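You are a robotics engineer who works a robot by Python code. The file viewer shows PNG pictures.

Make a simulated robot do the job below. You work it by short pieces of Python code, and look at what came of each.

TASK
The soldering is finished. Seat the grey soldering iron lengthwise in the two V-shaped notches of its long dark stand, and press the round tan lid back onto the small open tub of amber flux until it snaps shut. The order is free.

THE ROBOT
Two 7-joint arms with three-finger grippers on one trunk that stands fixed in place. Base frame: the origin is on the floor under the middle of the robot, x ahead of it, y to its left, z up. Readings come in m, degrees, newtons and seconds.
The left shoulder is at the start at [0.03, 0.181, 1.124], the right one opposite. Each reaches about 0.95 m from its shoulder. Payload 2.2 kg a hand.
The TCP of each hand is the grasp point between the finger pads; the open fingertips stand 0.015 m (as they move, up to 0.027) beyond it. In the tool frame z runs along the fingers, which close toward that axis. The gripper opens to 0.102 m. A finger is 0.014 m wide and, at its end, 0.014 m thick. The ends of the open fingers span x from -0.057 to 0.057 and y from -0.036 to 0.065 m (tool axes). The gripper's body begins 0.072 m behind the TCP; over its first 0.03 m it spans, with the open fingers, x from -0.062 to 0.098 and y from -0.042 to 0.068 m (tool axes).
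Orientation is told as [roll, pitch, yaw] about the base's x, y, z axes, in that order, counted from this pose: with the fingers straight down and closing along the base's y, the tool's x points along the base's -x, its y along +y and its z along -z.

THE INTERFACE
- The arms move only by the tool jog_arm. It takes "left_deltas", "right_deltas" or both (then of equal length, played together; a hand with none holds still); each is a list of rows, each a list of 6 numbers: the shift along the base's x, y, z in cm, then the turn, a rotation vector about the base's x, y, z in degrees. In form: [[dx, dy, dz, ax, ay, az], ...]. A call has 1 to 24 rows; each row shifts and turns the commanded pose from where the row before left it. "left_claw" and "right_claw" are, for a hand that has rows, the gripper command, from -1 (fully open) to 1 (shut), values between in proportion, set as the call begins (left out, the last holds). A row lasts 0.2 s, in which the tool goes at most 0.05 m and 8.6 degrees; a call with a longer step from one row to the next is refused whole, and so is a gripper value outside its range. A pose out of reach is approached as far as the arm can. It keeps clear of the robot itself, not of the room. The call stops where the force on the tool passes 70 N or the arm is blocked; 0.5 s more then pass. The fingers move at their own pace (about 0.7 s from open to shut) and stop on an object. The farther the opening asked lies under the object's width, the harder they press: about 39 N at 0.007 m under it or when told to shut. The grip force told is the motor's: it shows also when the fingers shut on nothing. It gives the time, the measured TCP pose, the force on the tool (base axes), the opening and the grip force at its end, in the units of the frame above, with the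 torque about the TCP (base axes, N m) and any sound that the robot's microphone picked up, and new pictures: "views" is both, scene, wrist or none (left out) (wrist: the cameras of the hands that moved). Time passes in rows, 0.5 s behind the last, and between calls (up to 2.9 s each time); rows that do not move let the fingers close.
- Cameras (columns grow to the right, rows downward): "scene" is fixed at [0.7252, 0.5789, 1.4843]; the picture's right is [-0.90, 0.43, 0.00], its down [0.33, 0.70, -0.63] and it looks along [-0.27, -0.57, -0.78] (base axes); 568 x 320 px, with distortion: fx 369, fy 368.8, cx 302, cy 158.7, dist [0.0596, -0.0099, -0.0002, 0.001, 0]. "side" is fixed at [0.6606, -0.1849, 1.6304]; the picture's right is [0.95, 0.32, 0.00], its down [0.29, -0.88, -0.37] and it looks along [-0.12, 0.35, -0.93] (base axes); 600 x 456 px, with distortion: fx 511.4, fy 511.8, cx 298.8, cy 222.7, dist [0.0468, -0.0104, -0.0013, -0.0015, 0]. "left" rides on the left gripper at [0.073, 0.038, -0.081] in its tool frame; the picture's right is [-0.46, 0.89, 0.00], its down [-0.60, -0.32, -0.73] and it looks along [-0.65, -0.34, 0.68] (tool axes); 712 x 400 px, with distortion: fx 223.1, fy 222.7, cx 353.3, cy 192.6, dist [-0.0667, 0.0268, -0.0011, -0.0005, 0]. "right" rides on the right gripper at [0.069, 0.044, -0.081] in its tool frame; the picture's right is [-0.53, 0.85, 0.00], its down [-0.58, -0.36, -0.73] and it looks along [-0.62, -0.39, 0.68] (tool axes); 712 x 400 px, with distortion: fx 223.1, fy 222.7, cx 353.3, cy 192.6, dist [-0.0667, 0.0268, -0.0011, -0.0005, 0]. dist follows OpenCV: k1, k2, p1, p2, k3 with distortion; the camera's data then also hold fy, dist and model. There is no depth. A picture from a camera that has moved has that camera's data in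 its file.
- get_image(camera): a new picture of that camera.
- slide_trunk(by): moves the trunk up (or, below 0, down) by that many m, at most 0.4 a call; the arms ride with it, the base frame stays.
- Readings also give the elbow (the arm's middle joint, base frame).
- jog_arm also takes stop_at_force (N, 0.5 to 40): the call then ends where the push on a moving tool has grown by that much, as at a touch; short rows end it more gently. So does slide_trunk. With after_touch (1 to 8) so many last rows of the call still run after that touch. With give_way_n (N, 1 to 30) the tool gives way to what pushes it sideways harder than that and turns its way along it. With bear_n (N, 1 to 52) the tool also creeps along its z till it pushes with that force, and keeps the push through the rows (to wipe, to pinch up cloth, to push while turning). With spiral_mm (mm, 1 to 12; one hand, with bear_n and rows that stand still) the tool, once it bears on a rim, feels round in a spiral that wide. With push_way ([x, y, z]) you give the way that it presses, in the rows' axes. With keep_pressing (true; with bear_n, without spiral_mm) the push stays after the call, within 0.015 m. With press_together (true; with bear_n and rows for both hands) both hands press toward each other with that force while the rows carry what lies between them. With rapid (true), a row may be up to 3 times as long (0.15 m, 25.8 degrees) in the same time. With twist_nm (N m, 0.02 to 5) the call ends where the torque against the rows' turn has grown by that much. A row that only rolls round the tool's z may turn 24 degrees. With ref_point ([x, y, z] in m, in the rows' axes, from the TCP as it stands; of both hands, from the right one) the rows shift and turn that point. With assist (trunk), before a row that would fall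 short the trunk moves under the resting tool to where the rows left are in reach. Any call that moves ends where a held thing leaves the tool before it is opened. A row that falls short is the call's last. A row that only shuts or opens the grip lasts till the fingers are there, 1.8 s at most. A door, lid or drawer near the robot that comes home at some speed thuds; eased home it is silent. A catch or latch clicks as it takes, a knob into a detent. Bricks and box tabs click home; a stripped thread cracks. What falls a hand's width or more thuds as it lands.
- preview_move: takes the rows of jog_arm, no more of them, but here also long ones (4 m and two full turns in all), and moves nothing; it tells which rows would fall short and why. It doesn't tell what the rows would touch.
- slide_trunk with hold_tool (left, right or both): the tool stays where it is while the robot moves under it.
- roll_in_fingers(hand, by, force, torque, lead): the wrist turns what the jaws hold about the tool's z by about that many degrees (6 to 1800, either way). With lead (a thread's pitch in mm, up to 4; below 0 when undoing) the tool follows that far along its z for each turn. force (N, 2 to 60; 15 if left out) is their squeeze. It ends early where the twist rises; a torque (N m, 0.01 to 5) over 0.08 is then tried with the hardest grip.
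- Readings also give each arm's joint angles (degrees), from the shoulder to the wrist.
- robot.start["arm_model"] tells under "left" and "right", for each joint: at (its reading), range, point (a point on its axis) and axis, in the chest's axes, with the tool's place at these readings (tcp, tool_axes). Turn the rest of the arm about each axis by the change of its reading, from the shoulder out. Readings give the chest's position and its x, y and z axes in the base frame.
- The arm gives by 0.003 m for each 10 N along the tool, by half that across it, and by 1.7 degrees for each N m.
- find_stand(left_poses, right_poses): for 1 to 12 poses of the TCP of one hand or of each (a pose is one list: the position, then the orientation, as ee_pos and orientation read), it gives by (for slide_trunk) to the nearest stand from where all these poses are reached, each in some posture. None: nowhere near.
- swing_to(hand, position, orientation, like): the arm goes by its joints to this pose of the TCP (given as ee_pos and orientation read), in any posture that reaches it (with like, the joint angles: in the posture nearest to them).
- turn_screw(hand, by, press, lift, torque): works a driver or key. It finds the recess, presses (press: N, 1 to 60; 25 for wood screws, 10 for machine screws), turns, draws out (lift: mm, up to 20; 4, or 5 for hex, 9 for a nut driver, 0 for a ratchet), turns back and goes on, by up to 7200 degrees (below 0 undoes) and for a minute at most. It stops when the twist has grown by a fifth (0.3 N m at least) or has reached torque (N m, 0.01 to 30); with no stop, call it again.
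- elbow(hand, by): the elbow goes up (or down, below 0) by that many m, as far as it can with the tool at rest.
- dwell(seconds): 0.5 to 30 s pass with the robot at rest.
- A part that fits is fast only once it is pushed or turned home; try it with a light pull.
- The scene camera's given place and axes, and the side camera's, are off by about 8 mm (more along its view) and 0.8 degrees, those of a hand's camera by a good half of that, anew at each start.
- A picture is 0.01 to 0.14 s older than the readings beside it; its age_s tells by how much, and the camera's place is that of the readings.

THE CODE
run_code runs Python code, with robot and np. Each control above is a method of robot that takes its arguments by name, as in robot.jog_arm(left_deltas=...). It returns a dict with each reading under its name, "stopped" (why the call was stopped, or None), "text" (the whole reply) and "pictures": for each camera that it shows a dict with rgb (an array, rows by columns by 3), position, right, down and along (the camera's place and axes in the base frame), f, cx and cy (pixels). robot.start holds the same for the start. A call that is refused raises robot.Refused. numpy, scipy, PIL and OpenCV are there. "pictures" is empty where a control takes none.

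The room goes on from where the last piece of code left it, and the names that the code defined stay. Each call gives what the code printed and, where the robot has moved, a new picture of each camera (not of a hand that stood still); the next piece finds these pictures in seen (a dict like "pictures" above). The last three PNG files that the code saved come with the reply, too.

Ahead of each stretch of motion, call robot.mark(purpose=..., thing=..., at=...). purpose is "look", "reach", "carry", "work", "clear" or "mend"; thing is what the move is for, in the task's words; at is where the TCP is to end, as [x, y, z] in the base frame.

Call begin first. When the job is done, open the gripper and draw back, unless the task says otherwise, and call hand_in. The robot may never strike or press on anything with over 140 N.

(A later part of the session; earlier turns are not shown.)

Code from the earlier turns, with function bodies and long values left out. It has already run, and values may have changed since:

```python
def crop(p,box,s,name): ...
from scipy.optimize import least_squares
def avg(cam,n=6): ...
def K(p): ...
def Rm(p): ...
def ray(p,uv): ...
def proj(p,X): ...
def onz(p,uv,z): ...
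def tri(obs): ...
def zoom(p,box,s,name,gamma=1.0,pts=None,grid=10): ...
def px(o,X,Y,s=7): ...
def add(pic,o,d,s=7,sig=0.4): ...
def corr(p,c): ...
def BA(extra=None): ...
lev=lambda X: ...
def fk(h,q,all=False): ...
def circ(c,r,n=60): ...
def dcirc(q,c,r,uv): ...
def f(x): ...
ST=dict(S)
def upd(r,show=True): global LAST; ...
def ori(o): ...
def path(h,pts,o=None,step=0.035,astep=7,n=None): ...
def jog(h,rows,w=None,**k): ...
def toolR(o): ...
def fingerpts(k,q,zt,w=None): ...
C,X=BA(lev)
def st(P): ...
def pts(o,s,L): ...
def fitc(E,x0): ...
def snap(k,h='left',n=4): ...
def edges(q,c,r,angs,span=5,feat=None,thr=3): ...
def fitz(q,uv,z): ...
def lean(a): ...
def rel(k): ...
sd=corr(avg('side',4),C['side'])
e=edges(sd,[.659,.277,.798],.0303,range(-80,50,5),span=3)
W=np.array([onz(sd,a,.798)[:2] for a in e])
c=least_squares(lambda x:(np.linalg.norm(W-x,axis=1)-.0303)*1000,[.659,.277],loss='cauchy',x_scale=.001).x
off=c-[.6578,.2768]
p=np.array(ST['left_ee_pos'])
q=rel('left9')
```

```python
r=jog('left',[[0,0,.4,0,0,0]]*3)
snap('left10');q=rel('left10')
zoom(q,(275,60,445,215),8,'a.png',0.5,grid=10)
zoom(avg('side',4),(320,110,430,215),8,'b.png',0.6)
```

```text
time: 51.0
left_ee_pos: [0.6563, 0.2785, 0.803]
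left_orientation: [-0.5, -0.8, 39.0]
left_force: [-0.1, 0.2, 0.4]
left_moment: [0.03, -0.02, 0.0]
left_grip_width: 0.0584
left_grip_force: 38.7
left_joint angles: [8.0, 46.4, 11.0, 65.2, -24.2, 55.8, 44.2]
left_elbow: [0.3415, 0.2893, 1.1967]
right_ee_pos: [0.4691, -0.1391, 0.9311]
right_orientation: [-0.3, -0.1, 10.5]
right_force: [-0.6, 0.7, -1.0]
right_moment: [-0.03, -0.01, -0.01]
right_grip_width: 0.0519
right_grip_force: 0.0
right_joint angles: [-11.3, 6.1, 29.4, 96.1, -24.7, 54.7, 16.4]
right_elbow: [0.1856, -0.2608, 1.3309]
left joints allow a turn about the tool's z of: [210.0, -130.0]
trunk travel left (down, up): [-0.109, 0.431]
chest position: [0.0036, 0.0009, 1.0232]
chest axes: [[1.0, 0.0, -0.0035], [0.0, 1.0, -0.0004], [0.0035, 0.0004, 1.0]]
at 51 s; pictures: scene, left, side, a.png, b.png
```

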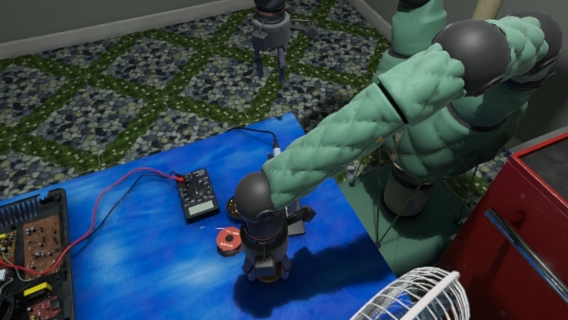

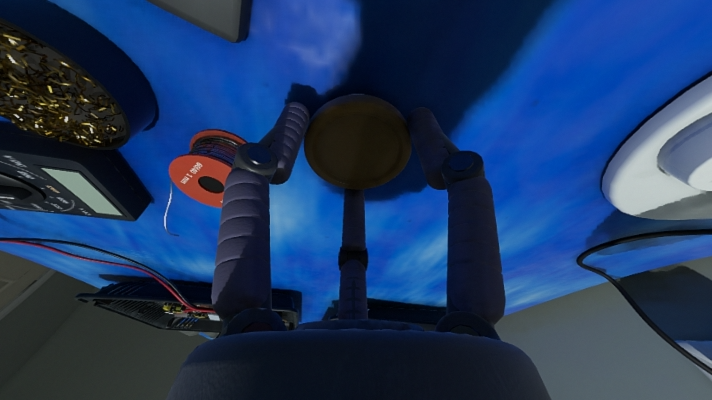

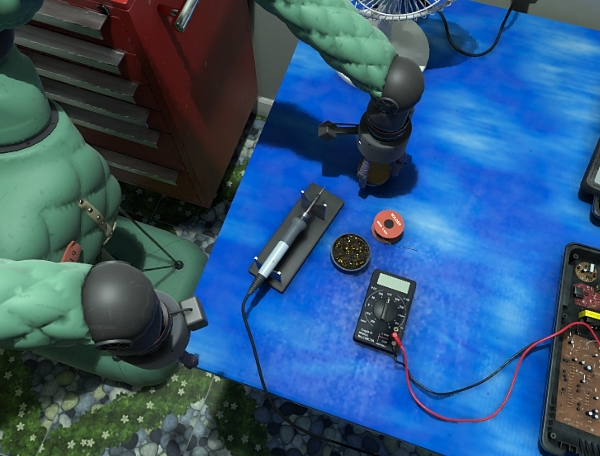

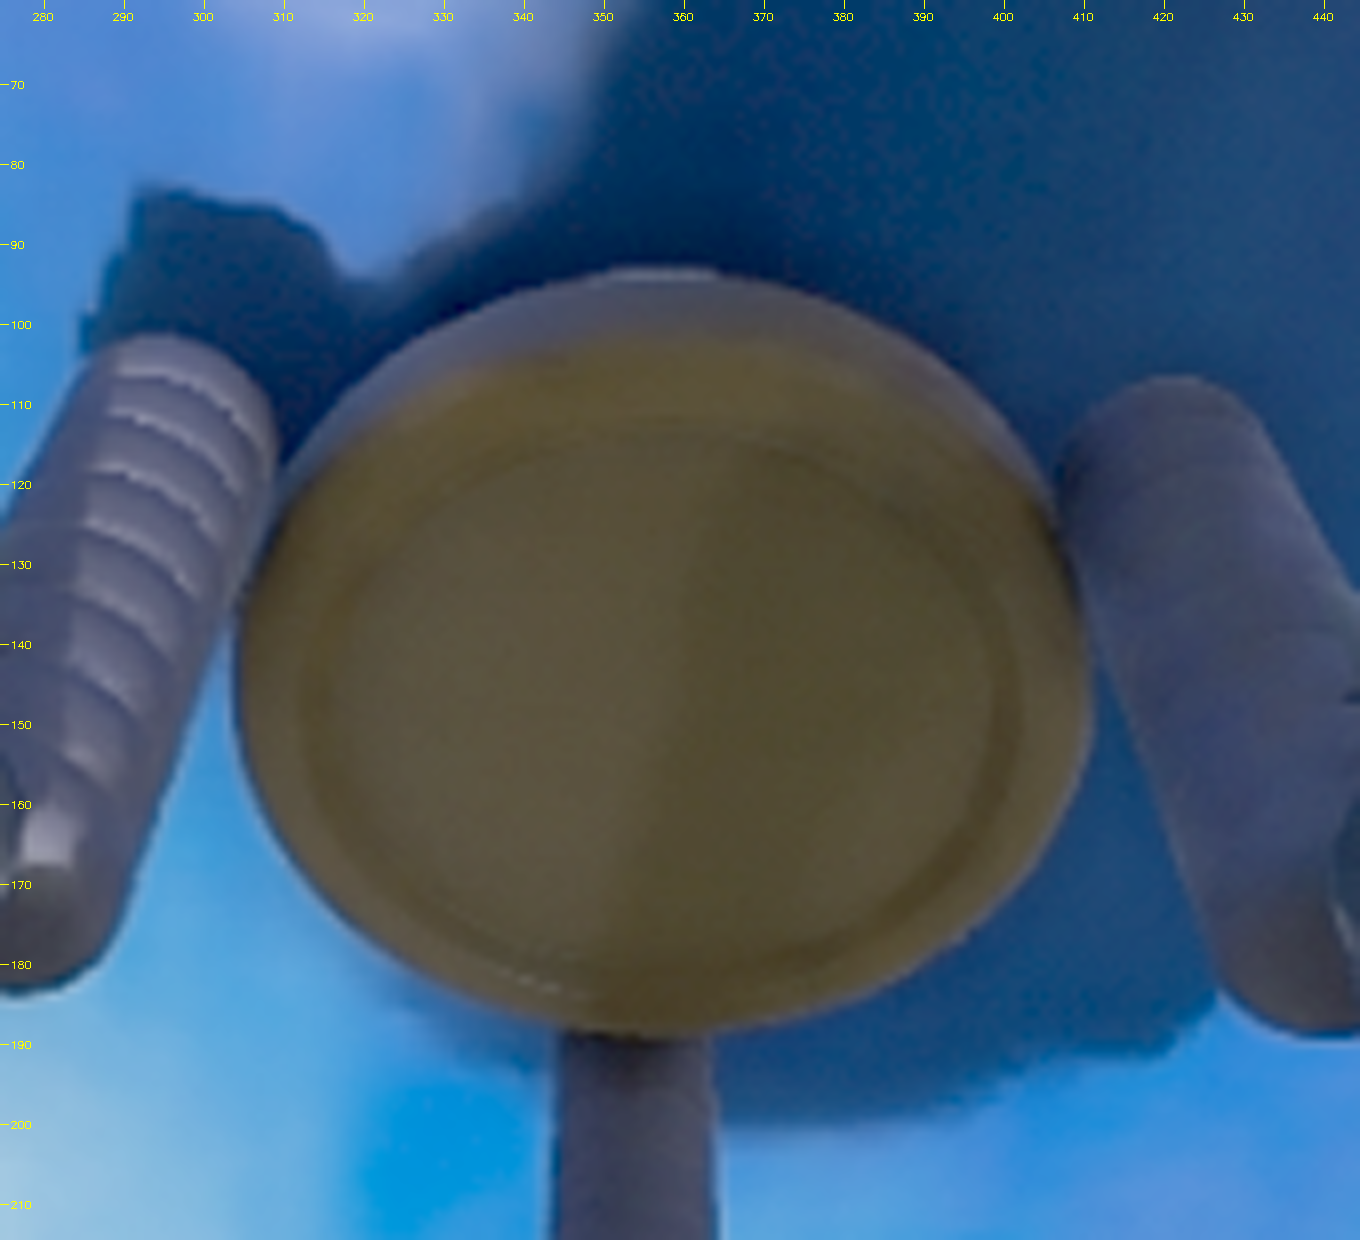

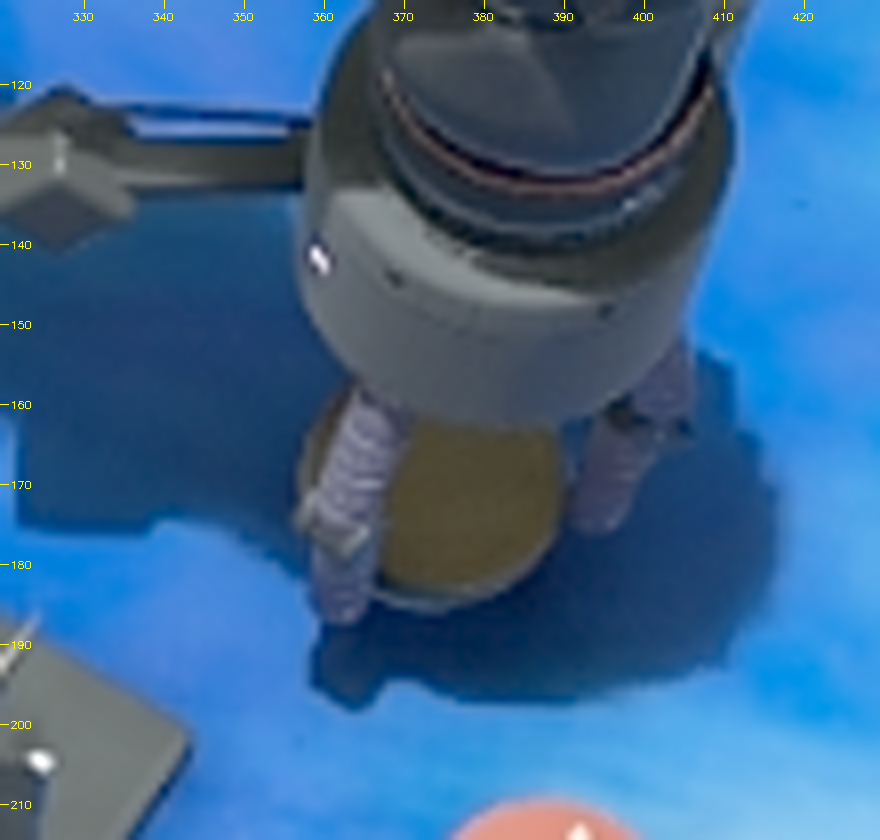

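```python
p=np.array(ST['left_ee_pos'])
robot.mark(purpose='carry',thing='tub of amber flux',at=[p[0],p[1],.793])
r=jog('left',[[0,0,-.6,0,0,0]]+[[0,0,-.13,0,0,0]]*7,stop_at_force=2.5)
if ST['left_ee_pos'][2]<0.7955:
    tgt=[0.42,0.31,0.93]
    robot.mark(purpose='clear',thing='round tan lid',at=tgt)
    r=jog('left',[[0]*6],w=0.085)
    r=jog('left',path('left',[[p[0],p[1],0.915],tgt],[0,0,20]))
    zoom(avg('side',4),(220,140,440,340),5,'a.png',0.7)
    zoom(avg('scene',4),(190,120,320,320),5,'b.png',0.7)
    zoom(avg('left',4),(140,90,460,280),4,'c.png',0.7,grid=20)
```

```text
time: 52.9
left_ee_pos: [0.6539, 0.2792, 0.7937]
left_orientation: [-0.5, -0.8, 39.0]
left_force: [0.5, 0.4, -0.5]
left_moment: [-0.02, 0.02, 0.0]
left_grip_width: 0.0584
left_grip_force: 39.0
left_joint angles: [8.3, 46.8, 11.5, 65.3, -24.5, 54.7, 44.5]
left_elbow: [0.3419, 0.2881, 1.1919]
right_ee_pos: [0.4692, -0.139, 0.931]
right_orientation: [-0.3, -0.1, 10.5]
right_force: [0.4, -0.1, 0.8]
right_moment: [0.0, 0.04, -0.02]
right_grip_width: 0.0519
right_grip_force: 0.0
right_joint angles: [-11.3, 6.2, 29.4, 96.1, -24.7, 54.7, 16.4]
right_elbow: [0.1856, -0.2608, 1.3309]
left joints allow a turn about the tool's z of: [210.0, -130.0]
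trunk travel left (down, up): [-0.109, 0.431]
chest position: [0.0035, 0.0009, 1.0231]
chest axes: [[1.0, 0.0, -0.0034], [0.0, 1.0, -0.0004], [0.0034, 0.0004, 1.0]]
stopped in row 7 (left hand): the force on the tool changed by as much as was asked; the commanded pose now lies on the row's line, as far along as the tool got
time: 53.9
left_ee_pos: [0.6561, 0.2784, 0.7925]
left_orientation: [-0.6, -0.7, 39.1]
left_force: [-0.1, -0.6, -0.7]
left_mean force: [-0.03, -0.02, -0.09]
left_moment: [0.01, 0.0, 0.0]
left_grip_width: 0.0823
left_grip_force: 0.1
left_joint angles: [8.3, 47.0, 11.4, 65.1, -24.4, 54.9, 44.4]
left_elbow: [0.3415, 0.2934, 1.1881]
right_ee_pos: [0.4691, -0.1391, 0.931]
right_orientation: [-0.3, -0.1, 10.5]
right_force: [0.1, 0.8, -0.6]
right_mean force: [0.0, -0.02, -0.08]
right_moment: [-0.01, 0.01, 0.01]
right_grip_width: 0.0519
right_grip_force: 0.1
right_joint angles: [-11.3, 6.1, 29.4, 96.1, -24.7, 54.7, 16.4]
right_elbow: [0.1856, -0.2608, 1.3309]
left joints allow a turn about the tool's z of: [210.0, -130.0]
trunk travel left (down, up): [-0.109, 0.431]
chest position: [0.0035, 0.0009, 1.0232]
chest axes: [[1.0, 0.0, -0.0035], [0.0, 1.0, -0.0004], [0.0035, 0.0004, 1.0]]
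time: 57.3
left_ee_pos: [0.4212, 0.3105, 0.93]
left_orientation: [-0.1, -0.2, 19.5]
left_force: [0.2, 0.2, 0.3]
left_moment: [0.01, 0.02, 0.03]
left_grip_width: 0.0823
left_grip_force: 0.0
left_joint angles: [10.8, 0.4, 18.1, 109.0, -25.6, 50.9, 24.7]
left_elbow: [0.1232, 0.3192, 1.3504]
right_ee_pos: [0.4693, -0.1389, 0.9309]
right_orientation: [-0.3, -0.1, 10.5]
right_force: [0.3, 0.5, -0.5]
right_moment: [-0.01, 0.05, 0.03]
right_grip_width: 0.0519
right_grip_force: 0.1
right_joint angles: [-11.2, 6.4, 29.3, 95.9, -24.7, 54.7, 16.4]
right_elbow: [0.1896, -0.2616, 1.332]
left joints allow a turn about the tool's z of: [190.0, -150.0]
trunk travel left (down, up): [-0.109, 0.431]
chest position: [0.0031, 0.0001, 1.0223]
chest axes: [[1.0, 0.0, -0.0026], [0.0, 1.0, -0.0005], [0.0026, 0.0005, 1.0]]
at 57 s; pictures: scene, left, side, a.png, b.png, c.png
```

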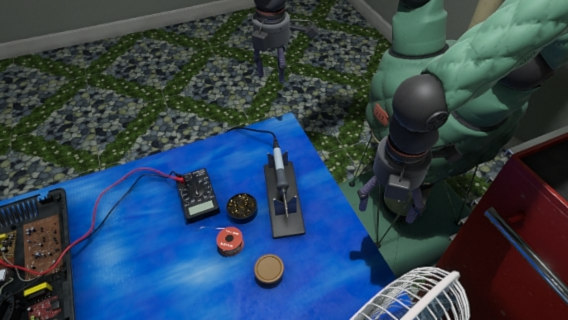

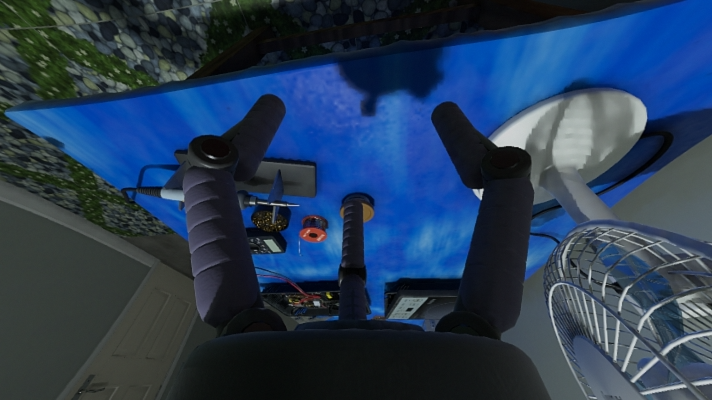

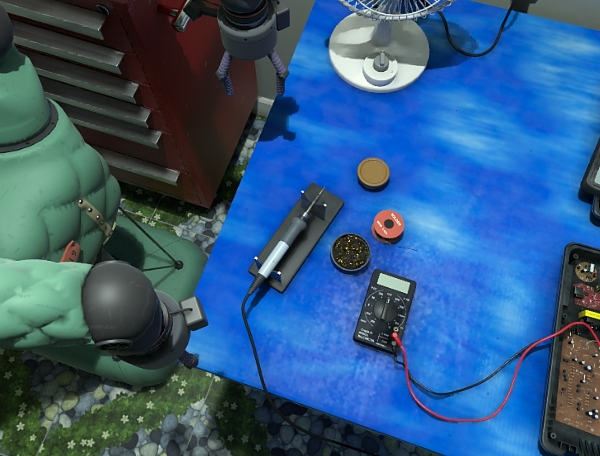

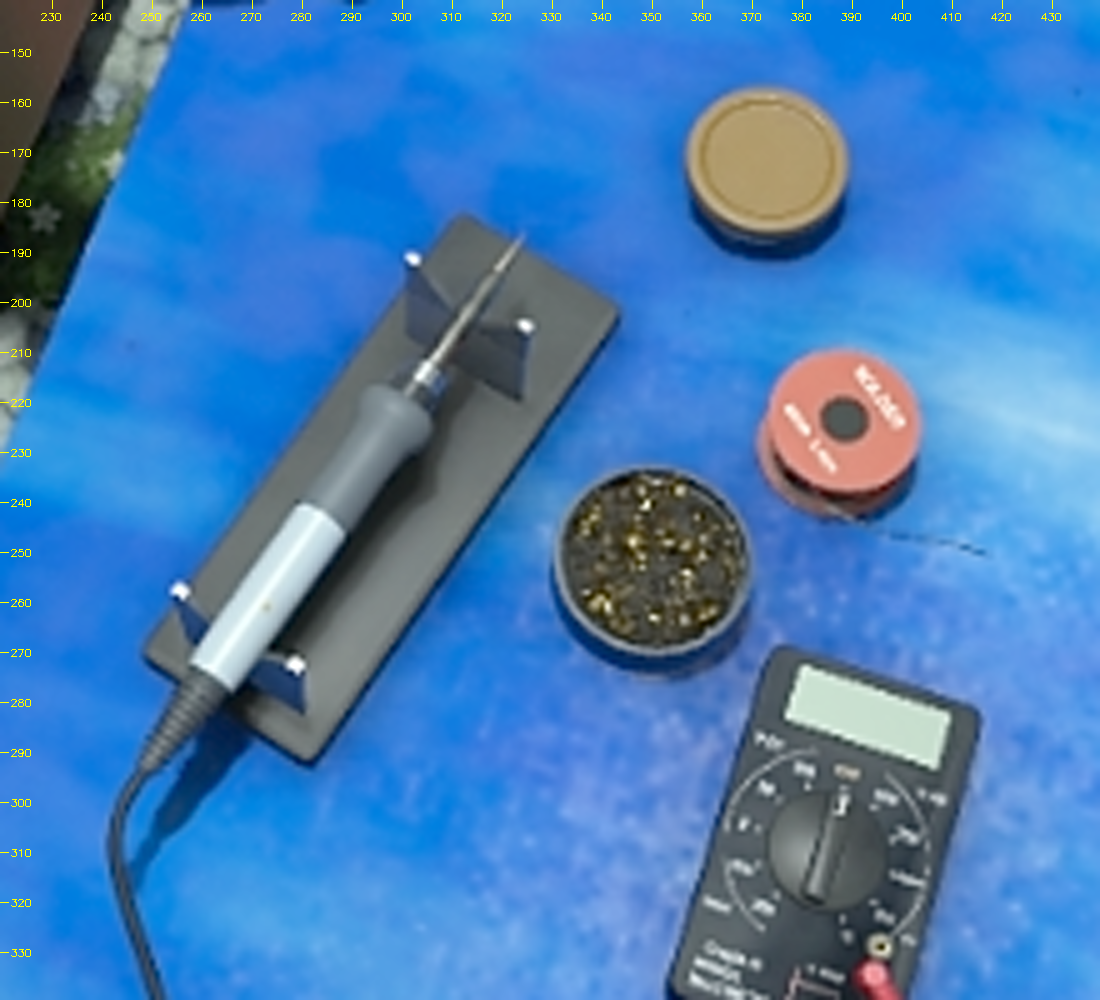

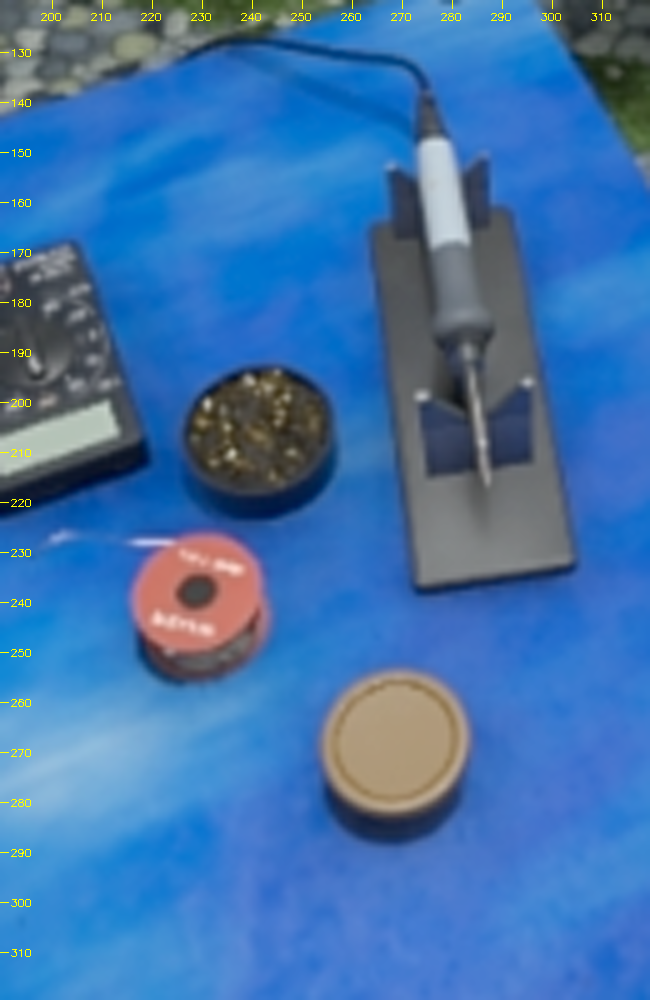

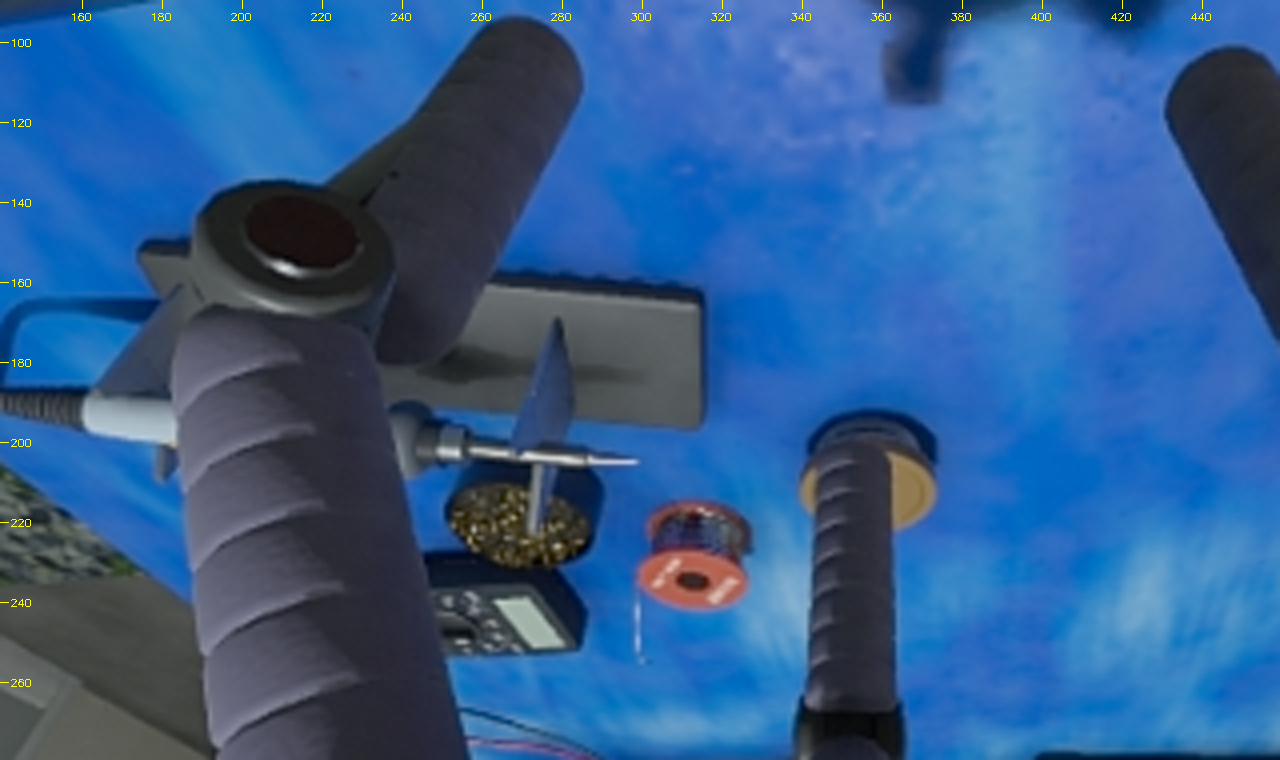

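Request:
hand_in()

```text
Handed in.
```

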